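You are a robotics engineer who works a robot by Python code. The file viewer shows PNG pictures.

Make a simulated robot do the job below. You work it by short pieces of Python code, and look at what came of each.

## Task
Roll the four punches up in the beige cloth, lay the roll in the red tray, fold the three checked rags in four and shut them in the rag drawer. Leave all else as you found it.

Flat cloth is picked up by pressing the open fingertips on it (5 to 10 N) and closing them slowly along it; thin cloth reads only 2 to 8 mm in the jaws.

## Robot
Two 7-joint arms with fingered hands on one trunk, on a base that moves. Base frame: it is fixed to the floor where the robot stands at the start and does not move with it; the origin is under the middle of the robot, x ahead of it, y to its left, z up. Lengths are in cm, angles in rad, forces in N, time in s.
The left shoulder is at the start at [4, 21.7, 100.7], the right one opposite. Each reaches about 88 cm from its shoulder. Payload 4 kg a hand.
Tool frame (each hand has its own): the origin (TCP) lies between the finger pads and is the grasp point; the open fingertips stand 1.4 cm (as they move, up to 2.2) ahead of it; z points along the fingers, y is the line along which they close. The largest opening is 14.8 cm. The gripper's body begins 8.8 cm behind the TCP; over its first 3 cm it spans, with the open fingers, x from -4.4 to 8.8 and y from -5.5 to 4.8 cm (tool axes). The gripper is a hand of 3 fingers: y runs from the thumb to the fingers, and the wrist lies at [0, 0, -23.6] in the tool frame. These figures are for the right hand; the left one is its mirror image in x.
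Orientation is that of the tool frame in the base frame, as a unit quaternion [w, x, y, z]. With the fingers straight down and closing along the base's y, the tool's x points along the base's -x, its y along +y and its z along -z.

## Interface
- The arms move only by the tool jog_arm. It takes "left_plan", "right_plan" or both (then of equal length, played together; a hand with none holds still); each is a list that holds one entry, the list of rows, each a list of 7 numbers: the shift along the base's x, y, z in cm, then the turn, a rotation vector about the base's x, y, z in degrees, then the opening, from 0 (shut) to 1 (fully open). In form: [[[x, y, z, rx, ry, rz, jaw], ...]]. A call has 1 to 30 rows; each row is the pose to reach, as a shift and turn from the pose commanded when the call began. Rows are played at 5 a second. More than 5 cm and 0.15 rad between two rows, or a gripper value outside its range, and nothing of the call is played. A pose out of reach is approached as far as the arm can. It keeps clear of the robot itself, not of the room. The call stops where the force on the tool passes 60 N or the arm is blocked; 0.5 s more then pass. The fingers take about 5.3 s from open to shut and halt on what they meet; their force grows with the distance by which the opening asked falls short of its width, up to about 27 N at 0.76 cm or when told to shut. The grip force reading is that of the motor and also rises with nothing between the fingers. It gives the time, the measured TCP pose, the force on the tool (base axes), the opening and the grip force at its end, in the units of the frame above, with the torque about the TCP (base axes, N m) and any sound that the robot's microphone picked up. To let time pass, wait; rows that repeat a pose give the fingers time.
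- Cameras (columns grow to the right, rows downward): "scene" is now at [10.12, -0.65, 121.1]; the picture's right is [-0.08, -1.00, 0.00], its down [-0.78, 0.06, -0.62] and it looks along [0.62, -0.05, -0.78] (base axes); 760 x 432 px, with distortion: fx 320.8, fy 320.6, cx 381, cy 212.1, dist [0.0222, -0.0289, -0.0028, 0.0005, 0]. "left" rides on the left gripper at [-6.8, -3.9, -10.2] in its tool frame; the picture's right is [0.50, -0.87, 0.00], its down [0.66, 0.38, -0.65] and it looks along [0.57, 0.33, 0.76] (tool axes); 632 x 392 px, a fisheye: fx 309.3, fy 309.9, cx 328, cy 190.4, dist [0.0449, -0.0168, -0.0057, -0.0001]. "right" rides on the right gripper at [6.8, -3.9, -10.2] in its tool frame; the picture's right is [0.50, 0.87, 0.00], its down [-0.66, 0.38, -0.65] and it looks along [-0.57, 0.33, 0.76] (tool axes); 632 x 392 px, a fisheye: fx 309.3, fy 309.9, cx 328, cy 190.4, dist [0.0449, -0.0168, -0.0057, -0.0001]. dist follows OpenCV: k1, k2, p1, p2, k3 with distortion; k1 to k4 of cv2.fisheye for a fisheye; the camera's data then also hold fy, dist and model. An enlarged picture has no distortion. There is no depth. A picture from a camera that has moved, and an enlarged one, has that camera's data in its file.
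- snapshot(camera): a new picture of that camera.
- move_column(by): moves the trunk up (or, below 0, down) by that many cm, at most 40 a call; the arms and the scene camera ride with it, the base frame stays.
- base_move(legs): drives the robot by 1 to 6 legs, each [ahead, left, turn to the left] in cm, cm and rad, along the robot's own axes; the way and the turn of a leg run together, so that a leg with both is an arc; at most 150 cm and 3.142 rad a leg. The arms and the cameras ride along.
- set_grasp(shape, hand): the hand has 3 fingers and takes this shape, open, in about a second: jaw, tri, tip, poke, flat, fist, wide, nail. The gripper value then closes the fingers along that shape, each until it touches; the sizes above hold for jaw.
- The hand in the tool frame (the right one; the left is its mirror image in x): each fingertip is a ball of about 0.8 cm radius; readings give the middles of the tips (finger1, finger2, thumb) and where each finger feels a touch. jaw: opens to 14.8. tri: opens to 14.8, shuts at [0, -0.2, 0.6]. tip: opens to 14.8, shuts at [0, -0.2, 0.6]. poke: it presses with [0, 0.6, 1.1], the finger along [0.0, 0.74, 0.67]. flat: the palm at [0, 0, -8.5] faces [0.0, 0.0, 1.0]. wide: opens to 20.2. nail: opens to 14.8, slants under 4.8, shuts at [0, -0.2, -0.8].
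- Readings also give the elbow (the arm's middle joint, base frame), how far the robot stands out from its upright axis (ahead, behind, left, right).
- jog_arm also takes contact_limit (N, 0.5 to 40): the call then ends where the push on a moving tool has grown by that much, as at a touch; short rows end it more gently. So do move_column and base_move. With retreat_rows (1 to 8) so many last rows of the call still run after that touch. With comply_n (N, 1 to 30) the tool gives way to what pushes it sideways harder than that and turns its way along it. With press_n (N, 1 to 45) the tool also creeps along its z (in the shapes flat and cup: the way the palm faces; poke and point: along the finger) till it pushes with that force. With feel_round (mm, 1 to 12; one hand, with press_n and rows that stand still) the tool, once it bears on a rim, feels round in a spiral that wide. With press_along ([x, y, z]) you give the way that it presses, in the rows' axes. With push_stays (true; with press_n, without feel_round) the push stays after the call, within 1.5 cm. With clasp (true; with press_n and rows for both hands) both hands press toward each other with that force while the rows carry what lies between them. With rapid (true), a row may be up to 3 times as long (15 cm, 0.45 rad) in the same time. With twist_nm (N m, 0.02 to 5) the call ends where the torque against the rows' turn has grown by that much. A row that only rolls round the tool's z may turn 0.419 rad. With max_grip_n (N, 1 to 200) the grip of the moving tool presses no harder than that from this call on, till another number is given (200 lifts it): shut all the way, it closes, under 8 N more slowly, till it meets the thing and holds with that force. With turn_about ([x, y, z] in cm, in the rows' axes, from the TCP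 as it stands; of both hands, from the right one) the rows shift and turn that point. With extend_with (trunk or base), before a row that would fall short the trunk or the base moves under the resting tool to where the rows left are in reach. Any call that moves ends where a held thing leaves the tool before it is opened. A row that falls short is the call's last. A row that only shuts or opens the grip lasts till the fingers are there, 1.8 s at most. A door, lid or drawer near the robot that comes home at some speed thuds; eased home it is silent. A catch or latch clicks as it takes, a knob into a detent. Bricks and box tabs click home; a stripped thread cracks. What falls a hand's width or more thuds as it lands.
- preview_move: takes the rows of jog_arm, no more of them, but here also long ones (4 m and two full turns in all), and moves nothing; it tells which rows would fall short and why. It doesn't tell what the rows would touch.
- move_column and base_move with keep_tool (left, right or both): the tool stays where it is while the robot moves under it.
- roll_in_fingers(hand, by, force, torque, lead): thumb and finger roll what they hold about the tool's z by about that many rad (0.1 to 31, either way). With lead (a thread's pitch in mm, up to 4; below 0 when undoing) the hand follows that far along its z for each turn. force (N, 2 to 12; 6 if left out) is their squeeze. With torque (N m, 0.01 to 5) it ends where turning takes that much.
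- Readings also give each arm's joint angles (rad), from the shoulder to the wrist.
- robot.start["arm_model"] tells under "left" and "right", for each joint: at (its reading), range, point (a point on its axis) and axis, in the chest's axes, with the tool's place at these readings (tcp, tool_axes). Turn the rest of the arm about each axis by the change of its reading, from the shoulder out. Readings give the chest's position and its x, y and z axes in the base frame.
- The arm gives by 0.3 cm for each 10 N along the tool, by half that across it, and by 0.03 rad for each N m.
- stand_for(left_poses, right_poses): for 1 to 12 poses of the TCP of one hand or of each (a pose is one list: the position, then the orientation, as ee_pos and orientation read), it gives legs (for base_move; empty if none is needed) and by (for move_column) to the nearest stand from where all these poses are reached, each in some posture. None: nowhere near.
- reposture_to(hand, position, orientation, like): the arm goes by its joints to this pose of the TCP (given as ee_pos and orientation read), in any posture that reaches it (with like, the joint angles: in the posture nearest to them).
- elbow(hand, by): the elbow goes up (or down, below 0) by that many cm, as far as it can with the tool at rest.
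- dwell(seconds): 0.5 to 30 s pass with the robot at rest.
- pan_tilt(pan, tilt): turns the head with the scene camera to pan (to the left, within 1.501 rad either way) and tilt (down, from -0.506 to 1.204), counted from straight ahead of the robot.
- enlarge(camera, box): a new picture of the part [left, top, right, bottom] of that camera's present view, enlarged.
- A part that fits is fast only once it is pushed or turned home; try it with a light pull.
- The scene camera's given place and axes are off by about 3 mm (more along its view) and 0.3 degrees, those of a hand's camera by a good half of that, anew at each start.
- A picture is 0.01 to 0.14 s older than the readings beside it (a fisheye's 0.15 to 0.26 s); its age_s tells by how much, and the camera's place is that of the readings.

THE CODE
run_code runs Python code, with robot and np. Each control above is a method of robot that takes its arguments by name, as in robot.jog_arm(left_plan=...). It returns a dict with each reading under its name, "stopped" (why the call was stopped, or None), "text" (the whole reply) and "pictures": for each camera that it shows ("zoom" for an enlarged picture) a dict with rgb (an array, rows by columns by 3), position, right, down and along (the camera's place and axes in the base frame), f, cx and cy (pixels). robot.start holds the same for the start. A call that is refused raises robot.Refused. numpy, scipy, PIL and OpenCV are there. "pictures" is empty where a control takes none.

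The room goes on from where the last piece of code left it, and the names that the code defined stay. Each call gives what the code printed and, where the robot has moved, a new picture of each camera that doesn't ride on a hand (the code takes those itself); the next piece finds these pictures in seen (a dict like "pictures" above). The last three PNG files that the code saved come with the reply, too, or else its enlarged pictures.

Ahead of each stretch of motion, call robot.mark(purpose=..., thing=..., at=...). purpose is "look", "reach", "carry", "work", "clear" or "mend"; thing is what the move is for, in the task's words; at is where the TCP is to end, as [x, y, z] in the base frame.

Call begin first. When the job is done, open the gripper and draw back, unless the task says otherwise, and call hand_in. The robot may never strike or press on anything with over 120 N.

Request:
begin()

```text
The code runs in /workdir/runs/start0.
clock: 0.0
left_ee_pos: [56.65, 25.14, 83.73]
left_orientation: [0.0, 0.001, 1.0, 0.0]
left_force: [0.0, 0.0, 0.0]
left_torque: [0.0, 0.0, 0.0]
left_gripper_width: 14.78
left_grasp_force: 0.1
left_shape: jaw
left_fingertips: [[-7.07, 4.11, 0.56], [7.02, 4.05, 0.55], [0.01, -8.28, 0.6]]
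left_joint angles: [1.766, 0.672, -1.682, 1.436, -2.059, 1.95, -1.45]
left_elbow: [33.9, 42.1, 106.3]
right_ee_pos: [47.94, -27.07, 81.19]
right_orientation: [0.0, -0.001, 1.0, 0.001]
right_force: [0.0, 0.0, 0.0]
right_torque: [0.0, 0.0, 0.0]
right_gripper_width: 14.78
right_grasp_force: 0.1
right_shape: jaw
right_fingertips: [[7.09, 4.11, 0.64], [-7.01, 4.12, 0.6], [0.0, -8.2, 0.57]]
right_joint angles: [1.621, 0.888, -1.501, 1.852, -2.199, 2.046, 1.85]
right_elbow: [29.3, -48.1, 102.2]
trunk travel left (down, up): [-17.7, 32.9]
robot x, y, heading: [-0.32, 0.36, -0.001]
stands out: [66.0, 28.0, 49.0, 55.0]
chest position: [0.48, -0.02, 100.65]
chest axes: [[1.0, 0.0, -0.0048], [0.0, 1.0, 0.0002], [0.0048, -0.0002, 1.0]]
head pan, tilt: [-0.082, 0.897]
at 0 s; pictures: scene
```

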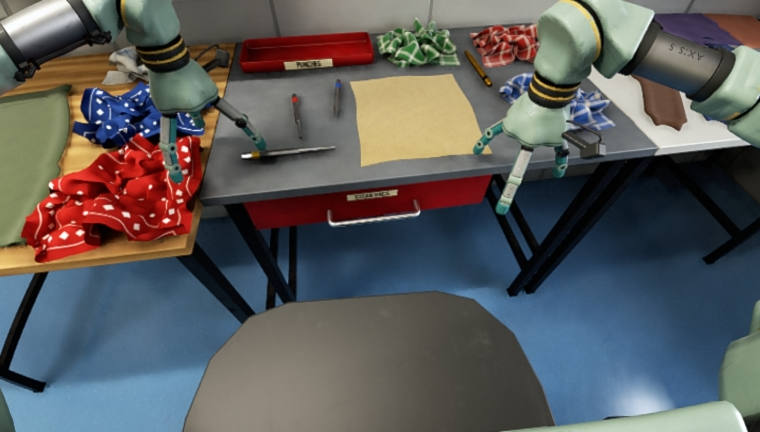

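```python
import numpy as np, cv2
from PIL import Image
print(robot.start.keys())
for k,v in robot.start.items():
    if k not in('pictures',): print(k, v)
p=robot.start['pictures']['scene']
print({k:v for k,v in p.items() if k!='rgb'})
r=robot.enlarge(camera='scene',box=[220,10,480,170])
print(r['text'])
z=r['pictures']['zoom'];print({k:(v if k!='rgb' else v.shape) for k,v in z.items()})
Image.fromarray(z['rgb']).save('a.png')
r=robot.enlarge(camera='scene',box=[420,0,680,160])
Image.fromarray(r['pictures']['zoom']['rgb']).save('b.png')
r=robot.enlarge(camera='scene',box=[220,130,520,300])
Image.fromarray(r['pictures']['zoom']['rgb']).save('c.png')
```

```text
dict_keys(['stopped', 'text', 'clock', 'left_ee_pos', 'left_orientation', 'left_force', 'left_torque', 'left_gripper_width', 'left_grasp_force', 'left_shape', 'left_fingertips', 'left_joint angles', 'left_elbow', 'right_ee_pos', 'right_orientation', 'right_force', 'right_torque', 'right_gripper_width', 'right_grasp_force', 'right_shape', 'right_fingertips', 'right_joint angles', 'right_elbow', 'trunk travel left (down, up)', 'robot x, y, heading', 'stands out', 'chest position', 'chest axes', 'head pan, tilt', 'pictures', 'arm_model'])
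stopped None
text clock: 0.0
left_ee_pos: [56.65, 25.14, 83.73]
left_orientation: [0.0, 0.001, 1.0, 0.0]
left_force: [0.0, 0.0, 0.0]
left_torque: [0.0, 0.0, 0.0]
left_gripper_width: 14.78
left_grasp_force: 0.1
left_shape: jaw
left_fingertips: [[-7.07, 4.11, 0.56], [7.02, 4.05, 0.55], [0.01, -8.28, 0.6]]
left_joint angles: [1.766, 0.672, -1.682, 1.436, -2.059, 1.95, -1.45]
left_elbow: [33.9, 42.1, 106.3]
right_ee_pos: [47.94, -27.07, 81.19]
right_orientation: [0.0, -0.001, 1.0, 0.001]
right_force: [0.0, 0.0, 0.0]
right_torque: [0.0, 0.0, 0.0]
right_gripper_width: 14.78
right_grasp_force: 0.1
right_shape: jaw
right_fingertips: [[7.09, 4.11, 0.64], [-7.01, 4.12, 0.6], [0.0, -8.2, 0.57]]
right_joint angles: [1.621, 0.888, -1.501, 1.852, -2.199, 2.046, 1.85]
right_elbow: [29.3, -48.1, 102.2]
trunk travel left (down, up): [-17.7, 32.9]
robot x, y, heading: [-0.32, 0.36, -0.001]
stands out: [66.0, 28.0, 49.0, 55.0]
chest position: [0.48, -0.02, 100.65]
chest axes: [[1.0, 0.0, -0.0048], [0.0, 1.0, 0.0002], [0.0048, -0.0002, 1.0]]
head pan, tilt: [-0.082, 0.897]
clock 0.0
left_ee_pos [56.65, 25.14, 83.73]
left_orientation [0.0, 0.001, 1.0, 0.0]
left_force [0.0, 0.0, 0.0]
left_torque [0.0, 0.0, 0.0]
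left_gripper_width 14.78
left_grasp_force 0.1
left_shape jaw
left_fingertips [[-7.07, 4.11, 0.56], [7.02, 4.05, 0.55], [0.01, -8.28, 0.6]]
left_joint angles [1.766, 0.672, -1.682, 1.436, -2.059, 1.95, -1.45]
left_elbow [33.9, 42.1, 106.3]
right_ee_pos [47.94, -27.07, 81.19]
right_orientation [0.0, -0.001, 1.0, 0.001]
right_force [0.0, 0.0, 0.0]
right_torque [0.0, 0.0, 0.0]
right_gripper_width 14.78
right_grasp_force 0.1
right_shape jaw
right_fingertips [[7.09, 4.11, 0.64], [-7.01, 4.12, 0.6], [0.0, -8.2, 0.57]]
right_joint angles [1.621, 0.888, -1.501, 1.852, -2.199, 2.046, 1.85]
right_elbow [29.3, -48.1, 102.2]
trunk travel left (down, up) [-17.7, 32.9]
robot x, y, heading [-0.32, 0.36, -0.001]
stands out [66.0, 28.0, 49.0, 55.0]
chest position [0.48, -0.02, 100.65]
chest axes [[1.0, 0.0, -0.0048], [0.0, 1.0, 0.0002], [0.0048, -0.0002, 1.0]]
head pan, tilt [-0.082, 0.897]
arm_model {'left': {'at': [1.76662, 0.67265, -1.68285, 1.43606, -2.05931, 1.94918, -1.45089], 'range': [[-1.15192, 2.96706], [-0.40143, 2.56563], [-2.56563, 2.56563], [0.03491, 2.51327], [-2.86234, 2.86234], [-2.86234, 2.86234], [-3.00197, 3.00197]], 'point': [[3.52, 14.67, 0.1], [3.52, 21.68, 0.09], [11.92, 28.51, 1.8], [33.41, 42.1, 5.82], [41.89, 38.17, 6.59], [55.61, 25.2, 7.25], [55.67, 25.19, 1.75]], 'axis': [[0.0, -1.0, 0.0002], [-0.1993, 0.0002, 0.9799], [-0.7665, -0.6231, -0.1557], [0.1298, 0.0872, -0.9877], [-0.7262, 0.6866, -0.0348], [0.1002, 0.8599, 0.5006], [-0.0104, 0.0007, 0.9999]], 'slides': [False, False, False, False, False, False, False], 'tcp': [55.85, 25.18, -16.32], 'tool_axes': [[-0.9999, 0.0022, -0.0104], [0.0022, 1.0, -0.0007], [0.0104, -0.0007, -0.9999]]}, 'right': {'at': [1.62159, 0.8889, -1.50116, 1.85214, -2.19894, 2.0457, 1.8497], 'range': [[-1.15192, 2.96706], [-0.40143,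 2.56563], [-2.56563, 2.56563], [0.03491, 2.51327], [-2.86234, 2.86234], [-2.86234, 2.86234], [-3.00197, 3.00197]], 'point': [[3.52, -14.62, 0.1], [3.52, -21.63, 0.1], [10.42, -30.14, 0.49], [28.82, -48.1, 1.73], [36.29, -42.53, 2.79], [46.96, -27.05, 4.65], [47.0, -27.04, -0.85]], 'axis': [[0.0, -1.0, 0.0002], [0.0555, -0.0002, -0.9985], [0.6293, -0.7764, 0.0352], [-0.1093, -0.0436, 0.9931], [0.5644, 0.8196, 0.0981], [-0.2353, 0.8323, -0.5018], [0.0088, 0.0005, -1.0]], 'slides': [False, False, False, False, False, False, False], 'tcp': [47.16, -27.03, -18.92], 'tool_axes': [[-1.0, -0.0016, -0.0088], [-0.0016, 1.0, 0.0005], [0.0088, 0.0005, -1.0]]}}
{'position': array([ 10.12,  -0.65, 121.1 ]), 'right': array([-8.160e-02, -9.967e-01,  2.000e-04]), 'down': array([-0.7818,  0.0639, -0.6203]), 'along': array([ 0.6182, -0.0507, -0.7844]), 'f': 320.8, 'cx': 381.0, 'cy': 212.1, 'fy': 320.6, 'dist': array([ 0.0222, -0.0289, -0.0028,  0.0005,  0.    ]), 'model': 'radial', 'age_s': 0.038}
2.73 times; it has an f, cx and cy of its own
{'position': array([ 10.12,  -0.65, 121.1 ]), 'right': array([-8.160e-02, -9.967e-01,  2.000e-04]), 'down': array([-0.7818,  0.0639, -0.6203]), 'along': array([ 0.6182, -0.0507, -0.7844]), 'f': 876.8, 'cx': 464.2, 'cy': 548.3, 'age_s': 0.038, 'rgb': (434, 760, 3)}
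at 0 s; pictures: a.png, b.png, c.png
```

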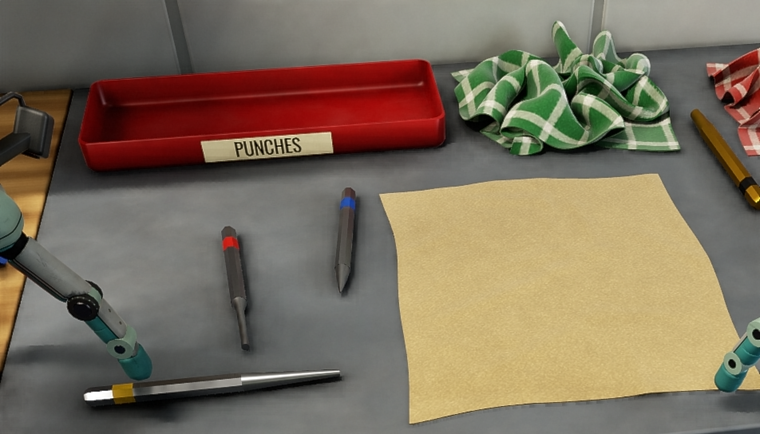

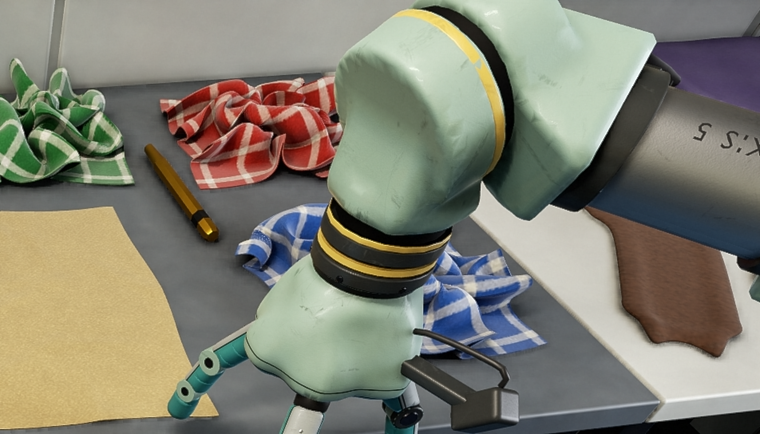

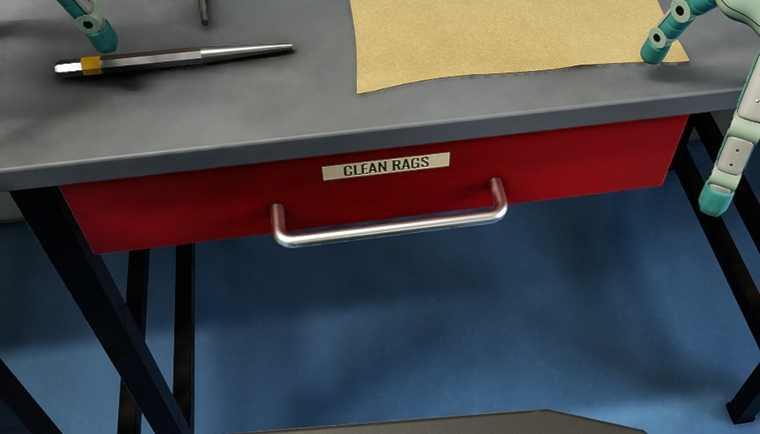

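```python
S0=robot.start['pictures']['scene']
L0=robot.snapshot(camera='left')['pictures']['left']
R0=robot.snapshot(camera='right')['pictures']['right']
for p in (L0,R0): print({k:v for k,v in p.items() if k!='rgb'})
def sv(p,n,s=2):
    im=Image.fromarray(p['rgb']); im=im.resize((int(im.width*s),int(im.height*s)),Image.LANCZOS); im.save(n)
sv(L0,'a.png');sv(R0,'b.png');sv(S0,'c.png')
```

```text
{'position': array([63.31, 21.28, 94.03]), 'right': array([-5.033e-01, -8.641e-01,  2.000e-04]), 'down': array([-0.6548,  0.3815,  0.6525]), 'along': array([-0.5639,  0.3282, -0.7578]), 'f': 309.3, 'cx': 328.0, 'cy': 190.4, 'fy': 309.9, 'dist': array([ 0.0449, -0.0168, -0.0057, -0.0001]), 'model': 'fisheye', 'age_s': 0.239}
{'position': array([ 41.06, -30.93,  91.34]), 'right': array([-4.999e-01,  8.660e-01,  1.000e-04]), 'down': array([0.6553, 0.3782, 0.654 ]), 'along': array([ 0.5663,  0.327 , -0.7566]), 'f': 309.3, 'cx': 328.0, 'cy': 190.4, 'fy': 309.9, 'dist': array([ 0.0449, -0.0168, -0.0057, -0.0001]), 'model': 'fisheye', 'age_s': 0.192}
at 0 s; pictures: a.png, b.png, c.png
```

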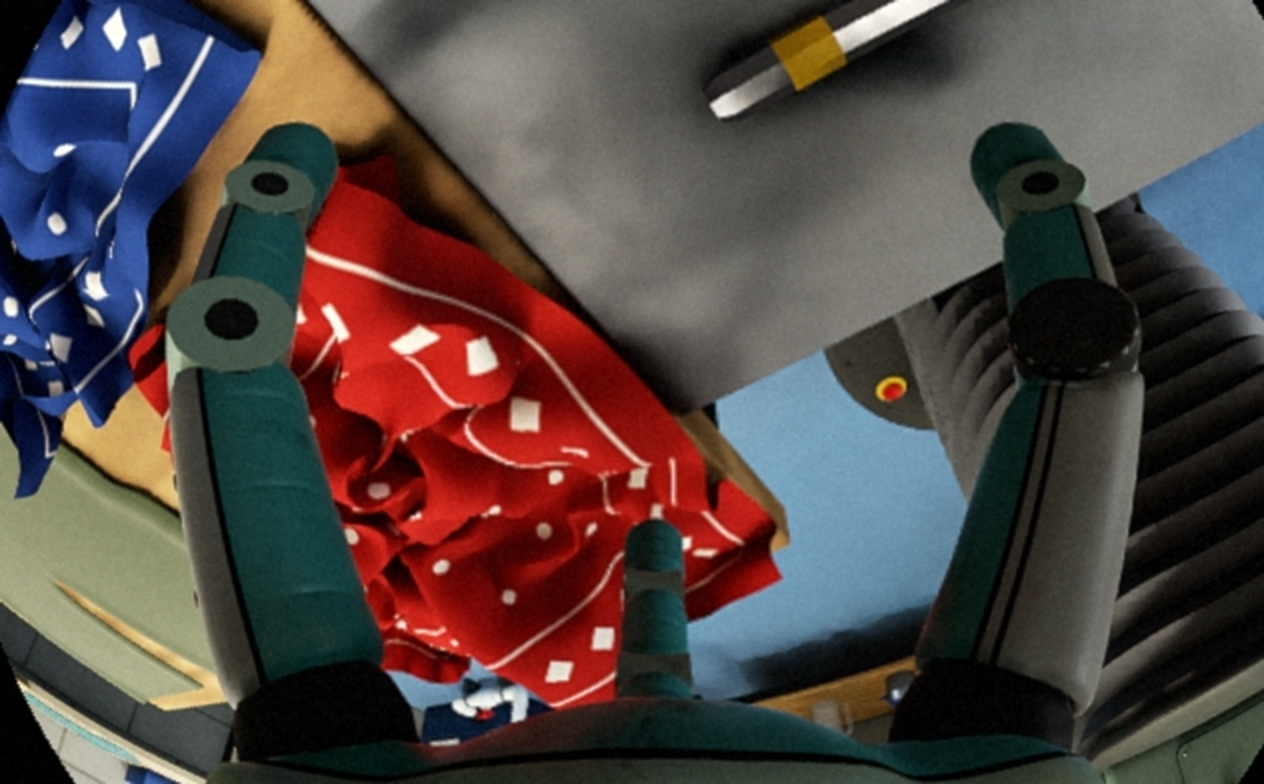

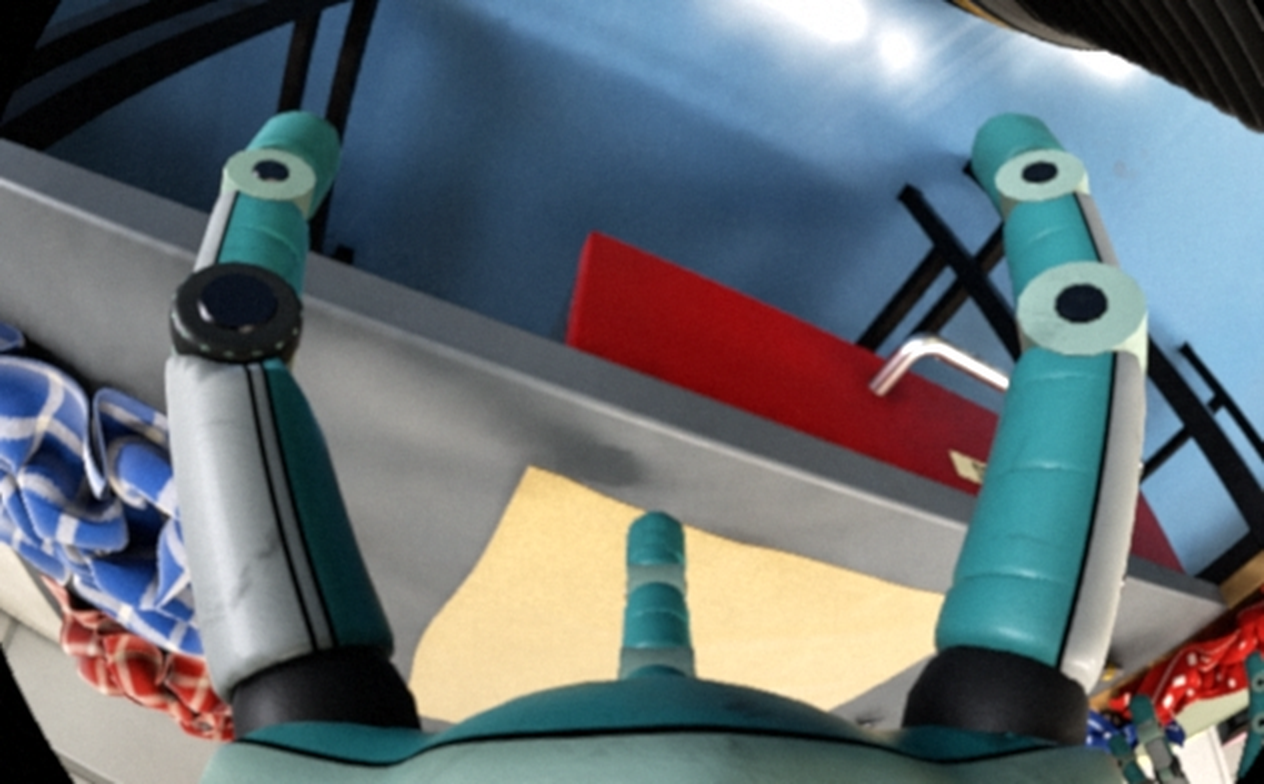

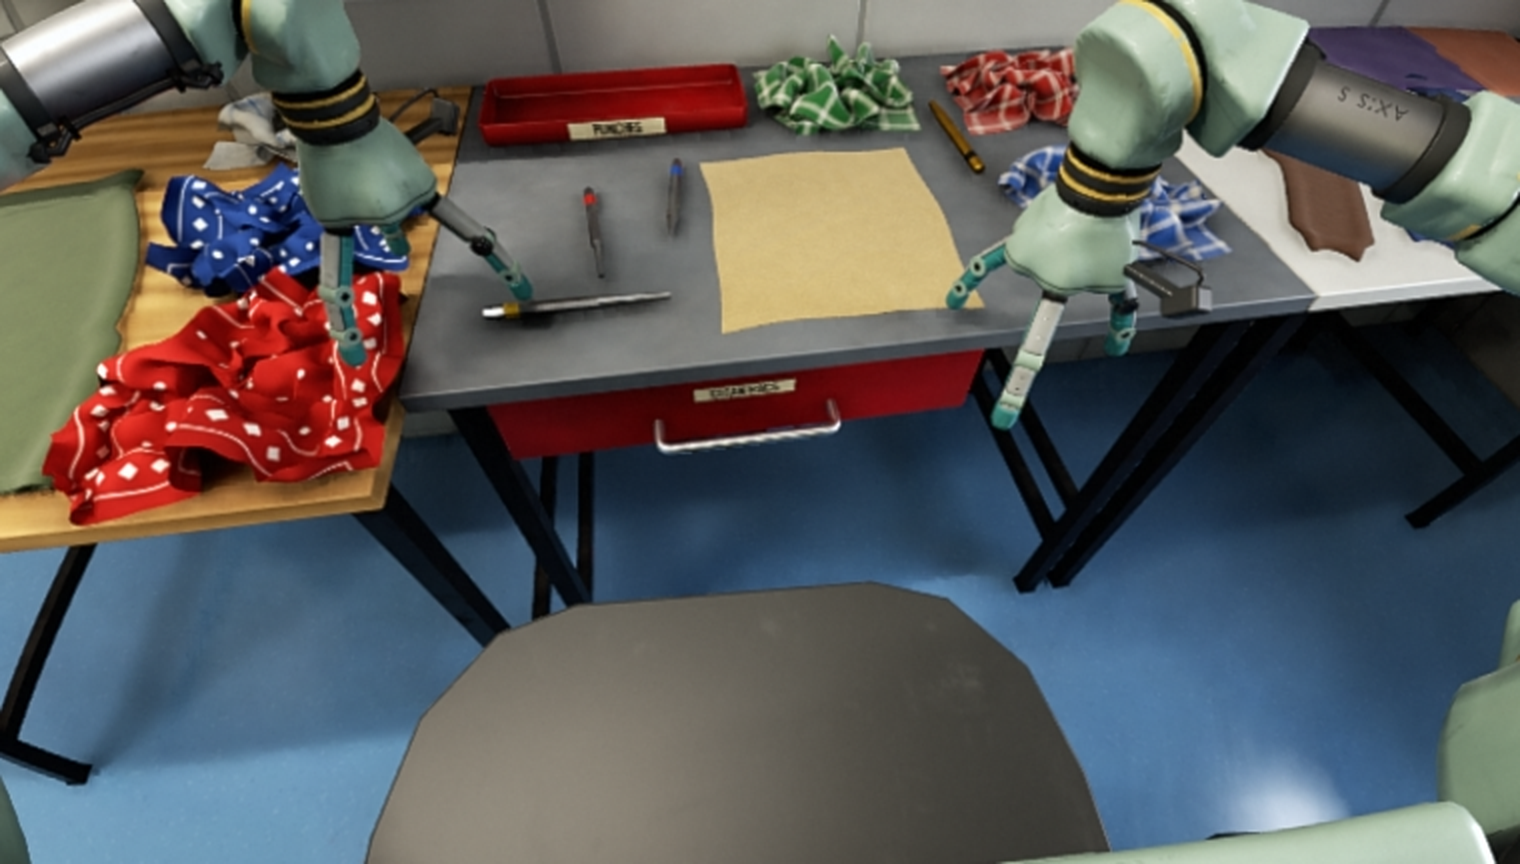

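```python
from scipy.spatial.transform import Rotation as Rot
def K(p): return np.array([[p['f'],0,p['cx']],[0,p.get('fy',p['f']),p['cy']],[0,0,1.]])
def Rm(p): return np.array([p['right'],p['down'],p['along']])
def ray(p,u,v):
    pt=np.array([[[u,v]]],float)
    m=p.get('model')
    if m=='fisheye': n=cv2.fisheye.undistortPoints(pt,K(p),np.array(p['dist']).reshape(4,1))[0,0]
    elif 'dist' in p: n=cv2.undistortPoints(pt,K(p),np.array(p['dist']))[0,0]
    else: n=np.array([(u-p['cx'])/p['f'],(v-p['cy'])/p['f']])
    d=Rm(p).T@np.array([n[0],n[1],1.]); return np.array(p['position']),d/np.linalg.norm(d)
def onz(p,u,v,z):
    o,d=ray(p,u,v); return o+d*(z-o[2])/d[2]
def proj(p,P):
    P=np.asarray(P,float); sh=P.shape[:-1]; c=(P.reshape(-1,3)-p['position'])@Rm(p).T
    m=p.get('model'); fy=p.get('fy',p['f'])
    if m=='fisheye':
        r=np.hypot(c[:,0],c[:,1])+1e-9; th=np.arctan2(r,c[:,2]); k=p['dist']
        td=th*(1+k[0]*th**2+k[1]*th**4+k[2]*th**6+k[3]*th**8); x=td*c[:,0]/r;y=td*c[:,1]/r
        bad=th>1.35
    else:
        zz=np.where(c[:,2]>1e-3,c[:,2],1e-3); x=c[:,0]/zz;y=c[:,1]/zz; bad=(c[:,2]<=1e-3)
        if 'dist' in p:
            k1,k2,p1,p2,k3=p['dist'];r2=x*x+y*y;bad|=r2>2.4;f=1+k1*r2+k2*r2**2+k3*r2**3
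            x,y=x*f+2*p1*x*y+p2*(r2+2*x*x),y*f+p1*(r2+2*y*y)+2*p2*x*y
    o=np.stack([x*p['f']+p['cx'],y*fy+p['cy']],-1); o[bad]=-1e4
    return o.reshape(sh+(2,))
def tri(*obs):
    A=np.zeros((3,3));b=np.zeros(3);rs=[]
    for p,u,v in obs:
        o,d=ray(p,u,v);M=np.eye(3)-np.outer(d,d);A+=M;b+=M@o;rs.append((o,M))
    X=np.linalg.solve(A,b); return X.round(2),[round(float(np.linalg.norm(M@(X-o))),2) for o,M in rs]
print('cloth near right',tri((S0,985/2,307/2),(R0,529/2,466/2)))
print('punch head',tri((S0,483/2,314/2),(L0,713/2,108/2)))
print('table corner',tri((S0,400/2,401/2),(L0,678/2,412/2)))
print('drawer right low',tri((S0,967/2,404/2),(R0,592/2,233/2)))
print('handle right root',tri((S0,831/2,402/2),(R0,877/2,390/2)))
print('handle right corner',tri((S0,836/2,426/2),(R0,922/2,343/2)))
```

```text
cloth near right (array([ 57.01, -26.82,  77.74]), [0.24, 0.24])
punch head (array([58.95, 22.26, 78.99]), [0.06, 0.06])
table corner (array([49.5 , 28.33, 77.7 ]), [0.08, 0.08])
drawer right low (array([ 53.62, -26.98,  66.79]), [0.23, 0.23])
handle right root (array([ 52.85, -11.51,  69.44]), [0.29, 0.29])
handle right corner (array([ 49.53, -11.58,  69.47]), [0.36, 0.36])
at 0 s; pictures: none, as the robot has not moved
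```

```python
ZT=77.8
def ortho(p,xr,yr,z=None,s=12,grid=5,name=None,marks=()):
    z=ZT if z is None else z
    xs=np.arange(xr[1],xr[0],-1/s); ys=np.arange(yr[1],yr[0],-1/s)
    X,Y=np.meshgrid(xs,ys,indexing='ij'); uv=proj(p,np.stack([X,Y,np.full_like(X,z)],-1)).astype(np.float32)
    im=cv2.remap(np.ascontiguousarray(p['rgb']),uv[...,0],uv[...,1],cv2.INTER_CUBIC)
    raw=im.copy()
    if grid:
        ov=im.copy()
        for x in np.arange(np.ceil(xr[0]/grid)*grid,xr[1],grid):
            r=int(round((xr[1]-x)*s)); cv2.line(ov,(0,r),(im.shape[1],r),(255,255,255),1); cv2.putText(im,'%g'%x,(2,r-2),0,0.45,(255,255,0),1,cv2.LINE_AA);cv2.putText(ov,'%g'%x,(2,r-2),0,0.45,(255,255,0),1,cv2.LINE_AA)
        for y in np.arange(np.ceil(yr[0]/grid)*grid,yr[1],grid):
            c=int(round((yr[1]-y)*s)); cv2.line(ov,(c,0),(c,im.shape[0]),(255,255,255),1); cv2.putText(im,'%g'%y,(c+2,12),0,0.45,(255,255,0),1,cv2.LINE_AA);cv2.putText(ov,'%g'%y,(c+2,12),0,0.45,(255,255,0),1,cv2.LINE_AA)
        im=cv2.addWeighted(im,0.75,ov,0.25,0)
    for m in marks: cv2.circle(im,(int((yr[1]-m[1])*s),int((xr[1]-m[0])*s)),4,(255,0,255),1)
    if name: Image.fromarray(im).save(name)
    return raw
ortho(S0,(35,110),(-75,45),name='a.png');
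def zoom(box,cam='scene',name=None):
    z=robot.enlarge(camera=cam,box=[int(b) for b in box])['pictures']['zoom']
    if name: Image.fromarray(z['rgb']).save(name)
    return z
Z1=zoom([220,20,420,180]); ortho(Z1,(50,105),(-15,35),s=20,name='b.png')
print(robot.stand_for.__doc__)
```

```text
None
at 0 s; pictures: a.png, b.png
```

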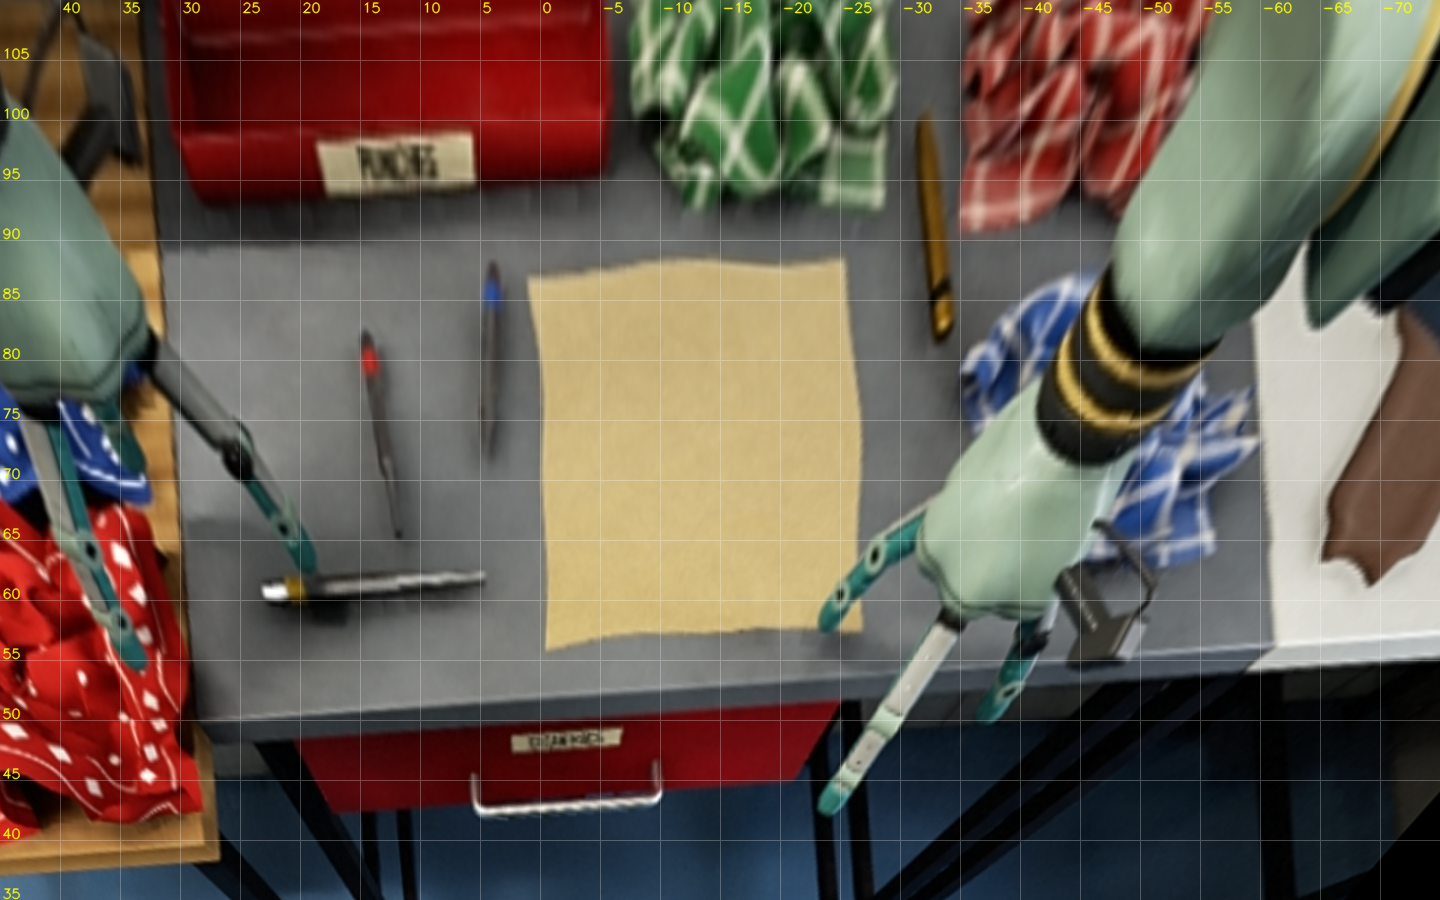

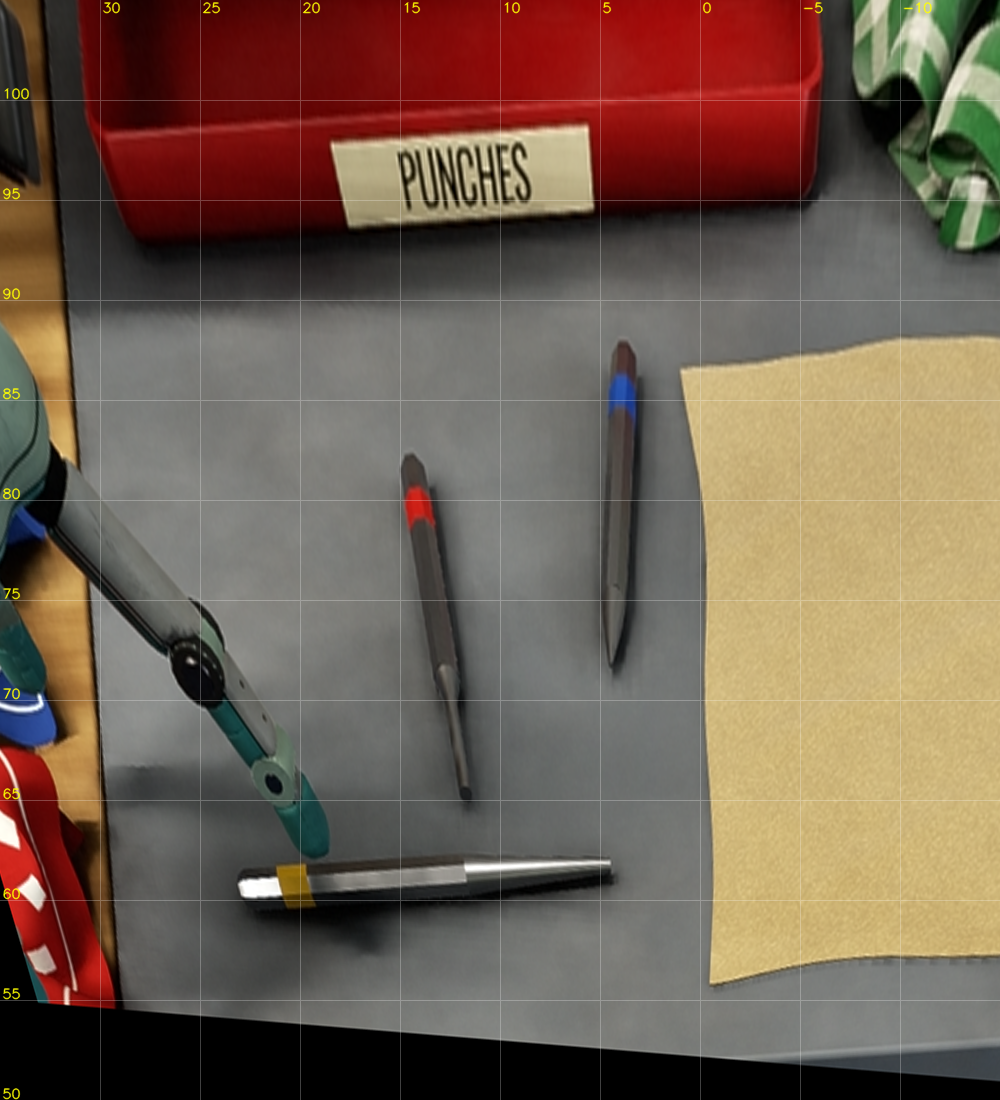

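```python
import time
zl=zoom([380,60,632,392],'left','a.png')
zr=zoom([380,0,632,200],'right','b.png')
for z in (20,30,40,60,80,90,95,100,105,110): print(z,onz(S0,380,295,z).round(1),onz(S0,290,303,z).round(1),onz(S0,183,430,z).round(1),onz(S0,555,430,z).round(1))
for z in (15,20,25,30,35): print(z,onz(L0,826/2,350/2,z).round(1),onz(L0,890/2,390/2,z).round(1),onz(L0,895/2,318/2,z).round(1))
q=[0,0,1,0]
for pts in ([[80,4,79]],[[100,12,85]],[[92,-32,79]],[[100,-45,80]]):
    r=robot.stand_for(left_poses=[pts[0]+q]) if pts[0][1]>0 else robot.stand_for(right_poses=[pts[0]+q])
    print(pts,r['text'])
```

```text
20 [54.6 -4.  20. ] [54.3 25.7 20. ] [21.2 50.5 20. ] [ 13.4 -46.6  20. ]
30 [50.2 -3.6 30. ] [49.9 23.1 30. ] [20.1 45.5 30. ] [ 13.1 -42.   30. ]
40 [45.8 -3.3 40. ] [45.5 20.5 40. ] [19.  40.4 40. ] [ 12.7 -37.5  40. ]
60 [37.  -2.7 60. ] [36.8 15.3 60. ] [16.8 30.3 60. ] [ 12.1 -28.4  60. ]
80 [28.2 -2.  80. ] [28.1 10.  80. ] [14.6 20.2 80. ] [ 11.4 -19.3  80. ]
90 [23.8 -1.7 90. ] [23.7  7.4 90. ] [13.5 15.1 90. ] [ 11.1 -14.8  90. ]
95 [21.6 -1.5 95. ] [21.5  6.1 95. ] [13.  12.6 95. ] [ 11.  -12.5  95. ]
100 [ 19.4  -1.3 100. ] [ 19.3   4.8 100. ] [ 12.4  10.  100. ] [ 10.8 -10.2 100. ]
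105 [ 17.2  -1.2 105. ] [ 17.2   3.5 105. ] [ 11.9   7.5 105. ] [ 10.6  -8.  105. ]
110 [ 15.  -1. 110.] [ 15.    2.2 110. ] [ 11.3   5.  110. ] [ 10.5  -5.7 110. ]
15 [-3.9 27.9 15. ] [-18.4  20.5  15. ] [-3.4 15.3 15. ]
20 [ 0.4 27.4 20. ] [-13.2  20.6  20. ] [ 0.8 15.7 20. ]
25 [ 4.6 27.  25. ] [-8.  20.6 25. ] [ 5.  16.1 25. ]
30 [ 8.9 26.6 30. ] [-2.9 20.7 30. ] [ 9.3 16.4 30. ]
35 [13.1 26.2 35. ] [ 2.3 20.7 35. ] [13.5 16.8 35. ]
[[80, 4, 79]] legs: [[15.0, -7.5, 0.0], [0.0, 0.0, -0.524]]
by: 0.0
[[100, 12, 85]] legs: [[22.5, 0.0, 0.0], [0.0, 0.0, -1.047]]
by: 0.0
[[92, -32, 79]] legs: [[22.5, -15.0, 0.0], [0.0, 0.0, 1.047]]
by: 0.0
[[100, -45, 80]] legs: [[30.0, -45.0, 0.0], [0.0, 0.0, 1.047]]
by: 0.0
at 0 s; pictures: scene, a.png, b.png
```

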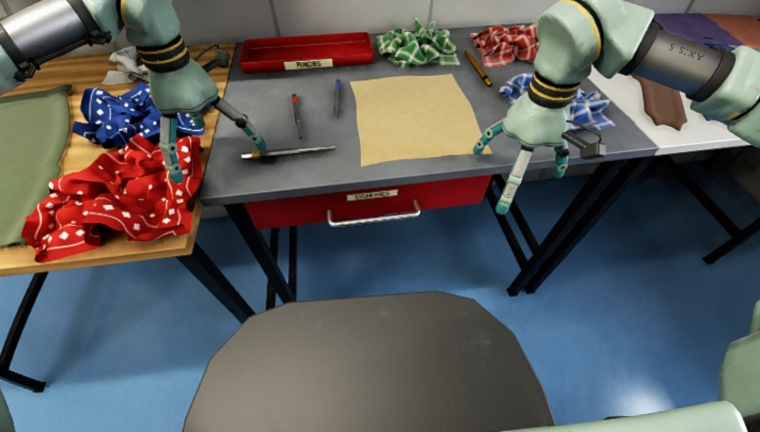

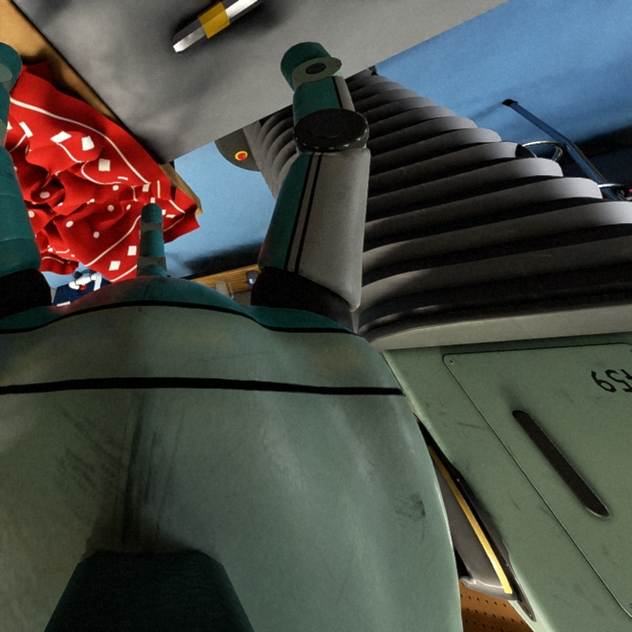

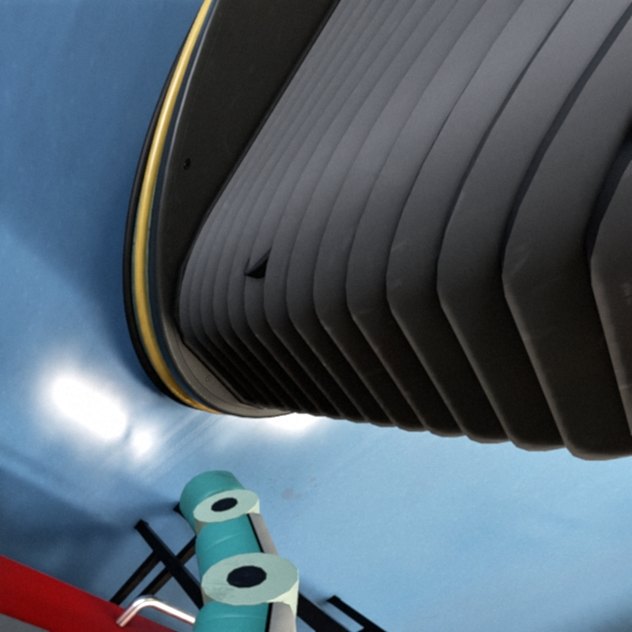

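```python
def bearing(p,u,v):
    o,d=ray(p,u,v); return o[:2],d[:2]/np.linalg.norm(d[:2])
for nm,p,uv in (('R corner1',zr,(505,272)),('R corner1',zr,(388,298)),('R c2',zr,(560,430)),('R sil',zr,(605,458)),('R sil',zr,(480,441)),('L sil',zl,(560,170)),('L sil',zl,(500,138)),('L left',zl,(262,180))):
    o,d=bearing(p,*uv); print(nm,[ (o+d*(x-o[0])/d[0]).round(1) for x in (28,26,24,22,20,18,10)])
AM=robot.start['arm_model']
def fk(h,q,full=False):
    m=AM[h];R=np.eye(3);t=np.zeros(3);pts=[];axs=[]
    for i in range(7):
        a=np.array(m['axis'][i]);p=np.array(m['point'][i])
        pts.append(R@p+t);axs.append(R@a)
        Ri=Rot.from_rotvec(a/np.linalg.norm(a)*(q[i]-m['at'][i])).as_matrix()
        t=R@(p-Ri@p)+t;R=R@Ri
    P=R@np.array(m['tcp'])+t;O=R@np.array(m['tool_axes']).T
    return (P,O,np.array(pts),np.array(axs)) if full else (P,O)
def ik(h,P,O,q0,n=150):
    q=np.array(q0,float);rg=np.array(AM[h]['range'])
    for i in range(n):
        p,o,pts,ax=fk(h,q,True)
        e=np.r_[P-p,20*Rot.from_matrix(O@o.T).as_rotvec()]
        if np.linalg.norm(e)<0.02: break
        J=np.vstack([np.cross(ax,p-pts).T,20*ax.T])
        dq=J.T@np.linalg.solve(J@J.T+4*np.eye(6),e); dq*=min(1,0.2/np.abs(dq).max())
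        q=np.clip(q+dq,rg[:,0]+.03,rg[:,1]-.03)
    return q,np.linalg.norm(e)
for h in('left','right'):
    m=AM[h];pt=np.array(m['point'])
    best=0
    for q4 in np.linspace(.035,2.5,50):
        q=np.array(m['at']);q[3]=q4;P,O,pts,ax=fk(h,q,True);w=P-23.6*O[:,2];d=np.linalg.norm(w-pts[1]);best=max(best,d)
        if q4<.04 or q4>2.49: print(h,q4,d)
    print(best)
```

```text
R corner1 [array([ 28. , -14.5]), array([ 26., -12.]), array([24. , -9.5]), array([22., -7.]), array([20. , -4.5]), array([18. , -1.9]), array([10. ,  8.1])]
R corner1 [array([ 28. , -14.3]), array([ 26. , -11.8]), array([24. , -9.2]), array([22. , -6.7]), array([20. , -4.2]), array([18. , -1.6]), array([10. ,  8.6])]
R c2 [array([28. , -3.2]), array([26. ,  1.1]), array([24. ,  5.3]), array([22. ,  9.6]), array([20. , 13.8]), array([18. , 18.1]), array([10. , 35.1])]
R sil [array([28. , -0.9]), array([26. ,  3.6]), array([24. ,  8.2]), array([22. , 12.8]), array([20. , 17.4]), array([18., 22.]), array([10. , 40.4])]
R sil [array([28. , -0.7]), array([26. ,  3.9]), array([24. ,  8.5]), array([22. , 13.2]), array([20. , 17.8]), array([18. , 22.4]), array([10. , 40.9])]
L sil [array([28. , -6.7]), array([26. , -8.3]), array([24. , -9.9]), array([ 22. , -11.5]), array([ 20. , -13.1]), array([ 18. , -14.7]), array([ 10., -21.])]
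L sil [array([28. , -6.8]), array([26. , -8.4]), array([ 24., -10.]), array([ 22. , -11.6]), array([ 20. , -13.2]), array([ 18. , -14.8]), array([ 10. , -21.2])]
L left [array([28. , 19.4]), array([26. , 19.2]), array([24. , 19.1]), array([22., 19.]), array([20. , 18.9]), array([18. , 18.8]), array([10. , 18.4])]
left 0.035 64.39643943641629
left 2.5 27.275522564511316
64.58639829852731
right 0.035 64.40832250298935
right 2.5 27.269435133506672
64.59756394189738
at 0 s; pictures: none, as the robot has not moved
```

```python
from scipy.interpolate import PchipInterpolator
ST=dict(robot.start)
def upd(r):
    for k,v in r.items():
        if k not in('pictures','text'): ST[k]=v
    return r
def pos(h): return np.array(ST[h+'_ee_pos'],float)
def rot(h):
    w,x,y,z=ST[h+'_orientation']; return Rot.from_quat([x,y,z,w])
def jaw(h): return JAW[h]
JAW={'left':1.0,'right':1.0}
O0=Rot.from_matrix(np.array([[0,-1,0],[-1,0,0],[0,0,-1.]]).T)
def ori(az=0,tilt=0,taz=0):
    "thumb toward azimuth az; then fingers tilted by tilt toward azimuth taz"
    t=np.radians(taz); ax=np.array([np.sin(t),-np.cos(t),0])
    return Rot.from_rotvec(ax*np.radians(tilt))*Rot.from_euler('z',az,degrees=True)*O0
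def quat(R):
    x,y,z,w=R.as_quat(); return [w,x,y,z]
def tips(h): return pos(h)+rot(h).apply(np.array(ST[h+'_fingertips']))
def seglens(h,wps,v,w,jr):
    P=pos(h);R=rot(h);J=JAW[h];out=[]
    for wp in wps:
        p=P if wp[0] is None else np.array(wp[0],float); r=R if wp[1] is None else wp[1]; j=J if wp[2] is None else wp[2]
        n=max(np.linalg.norm(p-P)/v,(r*R.inv()).magnitude()/w,abs(j-J)/jr,1)
        if len(wp)>3: n=max(wp[3],np.linalg.norm(p-P)/v,(r*R.inv()).magnitude()/w)
        out.append((p,r,j,n));P,R,J=p,r,j
    return out
def plan(L=None,R=None,v=3.2,w=0.10,jr=0.04,sync=True):
    "waypoints (pos,Rot,jaw[,rows]) -> absolute rows for each hand"
    S={h:seglens(h,x,v,w,jr) for h,x in(('left',L),('right',R)) if x}
    if len(S)==2 and sync and len(S['left'])==len(S['right']):
        ns=[max(a[3],b[3]) for a,b in zip(S['left'],S['right'])]
        S={h:[s[:3]+(n,) for s,n in zip(S[h],ns)] for h in S}
    N=int(np.ceil(max(sum(s[3] for s in S[h]) for h in S)-1e-6))
    while True:
        out={};ok=True
        for h in S:
            t=np.r_[0,np.cumsum([s[3] for s in S[h]])];t=t/t[-1]
            Ps=np.array([pos(h)]+[s[0] for s in S[h]]);Js=np.array([JAW[h]]+[s[2] for s in S[h]])
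            qs=[rot(h).as_quat()]
            for s in S[h]:
                q=s[1].as_quat(); qs.append(q if q@qs[-1]>=0 else -q)
            tt=np.arange(1,N+1)/N
            P=PchipInterpolator(t,Ps)(tt);Q=Rot.from_quat(PchipInterpolator(t,np.array(qs))(tt));J=np.interp(tt,t,Js)
            dp=np.linalg.norm(np.diff(np.vstack([pos(h),P]),axis=0),axis=1).max()
            RR=Rot.concatenate([rot(h),Q]);dr=(RR[1:]*RR[:-1].inv()).magnitude().max()
            if dp>4.8 or dr>0.143: ok=False
            out[h]=(P,Q,J)
        if ok: return out
        N+=1
def rows(h,P,Q,J,p0,r0):
    return [[*map(float,np.round(P[i]-p0,3)),*map(float,np.round((Q[i]*r0.inv()).as_rotvec(degrees=True),3)),float(np.clip(round(J[i],4),0,1))] for i in range(len(P))]
def brief(r,hs=('left','right')):
    if r.get('stopped'): print('STOPPED:',r['stopped'])
    known=('clock','left_','right_','trunk travel','robot x','stands out','chest ','head pan')
    ex=[l for l in r['text'].split('\n') if not l.startswith(known) or 'touch' in l or 'feel' in l]
    if ex: print(' | '.join(ex))
    for h in hs: print(h[0],'t',ST['clock'],'pos',ST[h+'_ee_pos'],'F',ST[h+'_force'],'w',ST[h+'_gripper_width'],'g',ST[h+'_grasp_force'],'tipz',tips(h)[:,2].round(2))
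def preview(L=None,R=None,**k):
    pl=plan(L,R,**k);a={}
    for h in pl:
        P,Q,J=pl[h];n=len(P);ix=np.unique(np.linspace(0,n-1,min(n,30)).round().astype(int))
        a[h+'_plan']=[rows(h,P[ix],Q[ix],J[ix],pos(h),rot(h))]
    r=robot.preview_move(**a);print(n,'rows:',r['text']);return r
def move(L=None,R=None,v=3.2,w=0.10,jr=0.04,sync=True,quiet=False,**kw):
    pl=plan(L,R,v,w,jr,sync);N=len(next(iter(pl.values()))[0]);nc=int(np.ceil(N/30));ed=np.linspace(0,N,nc+1).round().astype(int)
    base={h:(pos(h),rot(h)) for h in pl}
    for a,b in zip(ed[:-1],ed[1:]):
        args={h+'_plan':[rows(h,pl[h][0][a:b],pl[h][1][a:b],pl[h][2][a:b],*base[h])] for h in pl}
        r=upd(robot.jog_arm(**args,**kw))
        for h in pl: JAW[h]=float(pl[h][2][b-1]);base[h]=(pl[h][0][b-1],pl[h][1][b-1])
        if r['stopped']: break
    if not quiet: brief(r,list(pl))
    return r
def snap(c): return robot.snapshot(camera=c)['pictures'][c]
def mark(p,t,at): robot.mark(purpose=p,thing=t,at=[float(round(x,1)) for x in at])
zl=zoom([300,0,520,120],'left')
a=ortho(L0,(53,67),(0,26),z=78.5,s=40,grid=1,name='a.png')
Z2=zoom([225,125,350,180]);b=ortho(Z2,(53,67),(0,26),z=78.5,s=40,grid=1,name='b.png')
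Image.fromarray(Z2['rgb']).save('c.png')
```

```text
at 0 s; pictures: a.png, b.png, c.png
```

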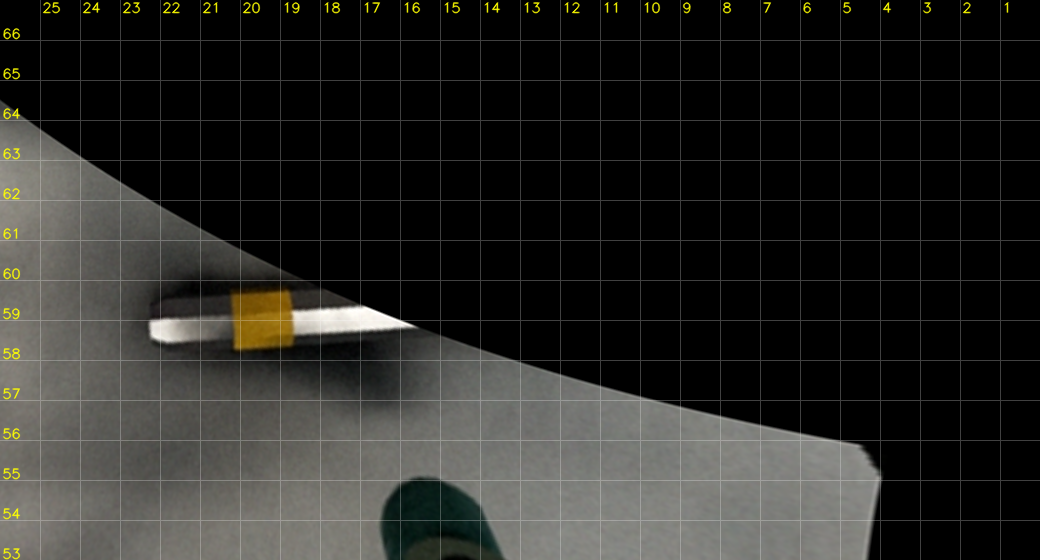

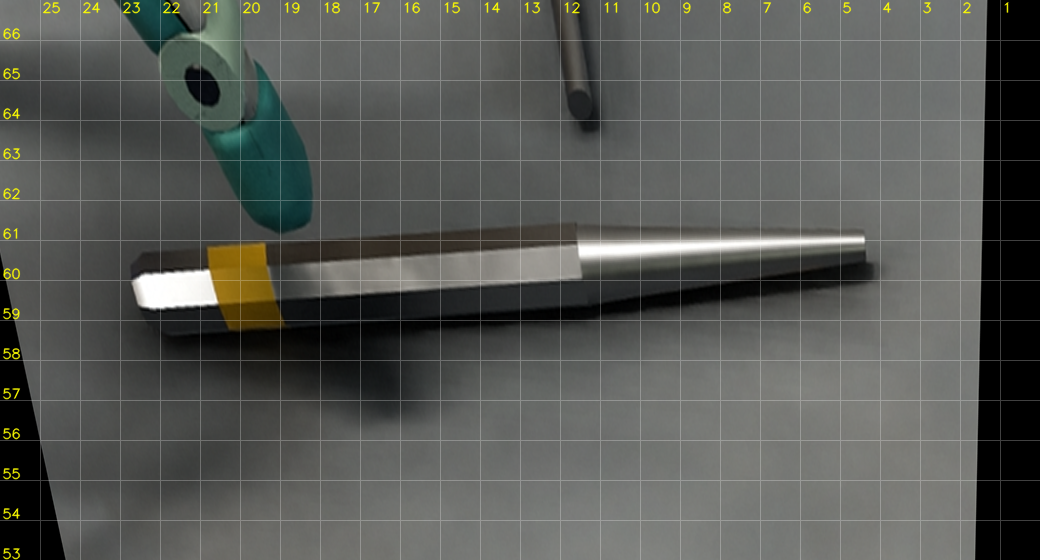

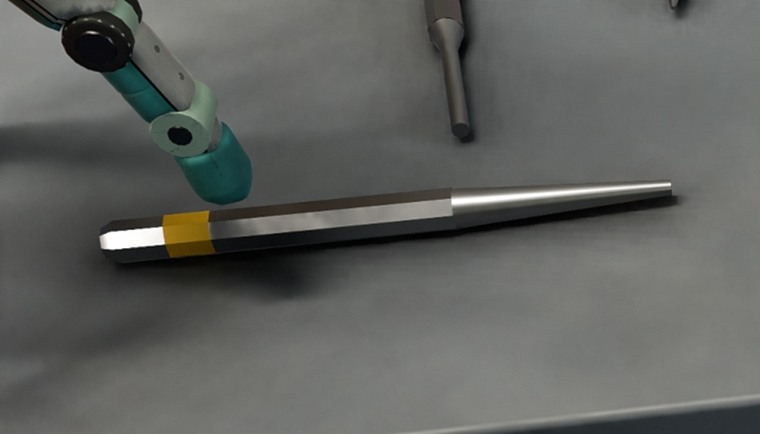

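```python
RY=ori(3.2)
mark('reach','punch (yellow band)',[58.8,15.3,82.5])
r=move(L=[([57.6,20,85.5],ori(-50),0.66),([58.8,15.3,82.5],RY,0.33)],R=[([50,-27,87],ori(-88),0.66),([54,-25,91],ori(-85),0.33)])
print(ST['left_fingertips'],ST['right_fingertips'],ST['left_joint angles'])
L1=snap('left');sv(L1,'a.png');ortho(L1,(53,67),(0,26),z=78.6,s=40,grid=1,name='b.png');
```

```text
left joints allow a turn about the tool's z of: [3.316, -3.142] | right joints allow a turn about the tool's z of: [1.92, -4.538]
l t 5.1 pos [58.7, 15.32, 82.59] F [-0.3, 0.1, 0.0] w 4.82 g 0.0 tipz [82.01 81.98 81.99]
r t 5.1 pos [53.94, -24.96, 91.09] F [0.0, 0.1, 0.1] w 4.88 g 0.0 tipz [90.49 90.57 90.43]
[[-2.81, 1.64, 0.59], [2.73, 1.53, 0.61], [0.08, -3.27, 0.6]] [[2.7, 1.57, 0.61], [-2.76, 1.59, 0.51], [0.03, -3.21, 0.66]] [1.616, 0.442, -1.457, 1.314, -2.293, 2.114, 0.202]
at 5 s; pictures: scene, a.png, b.png
```

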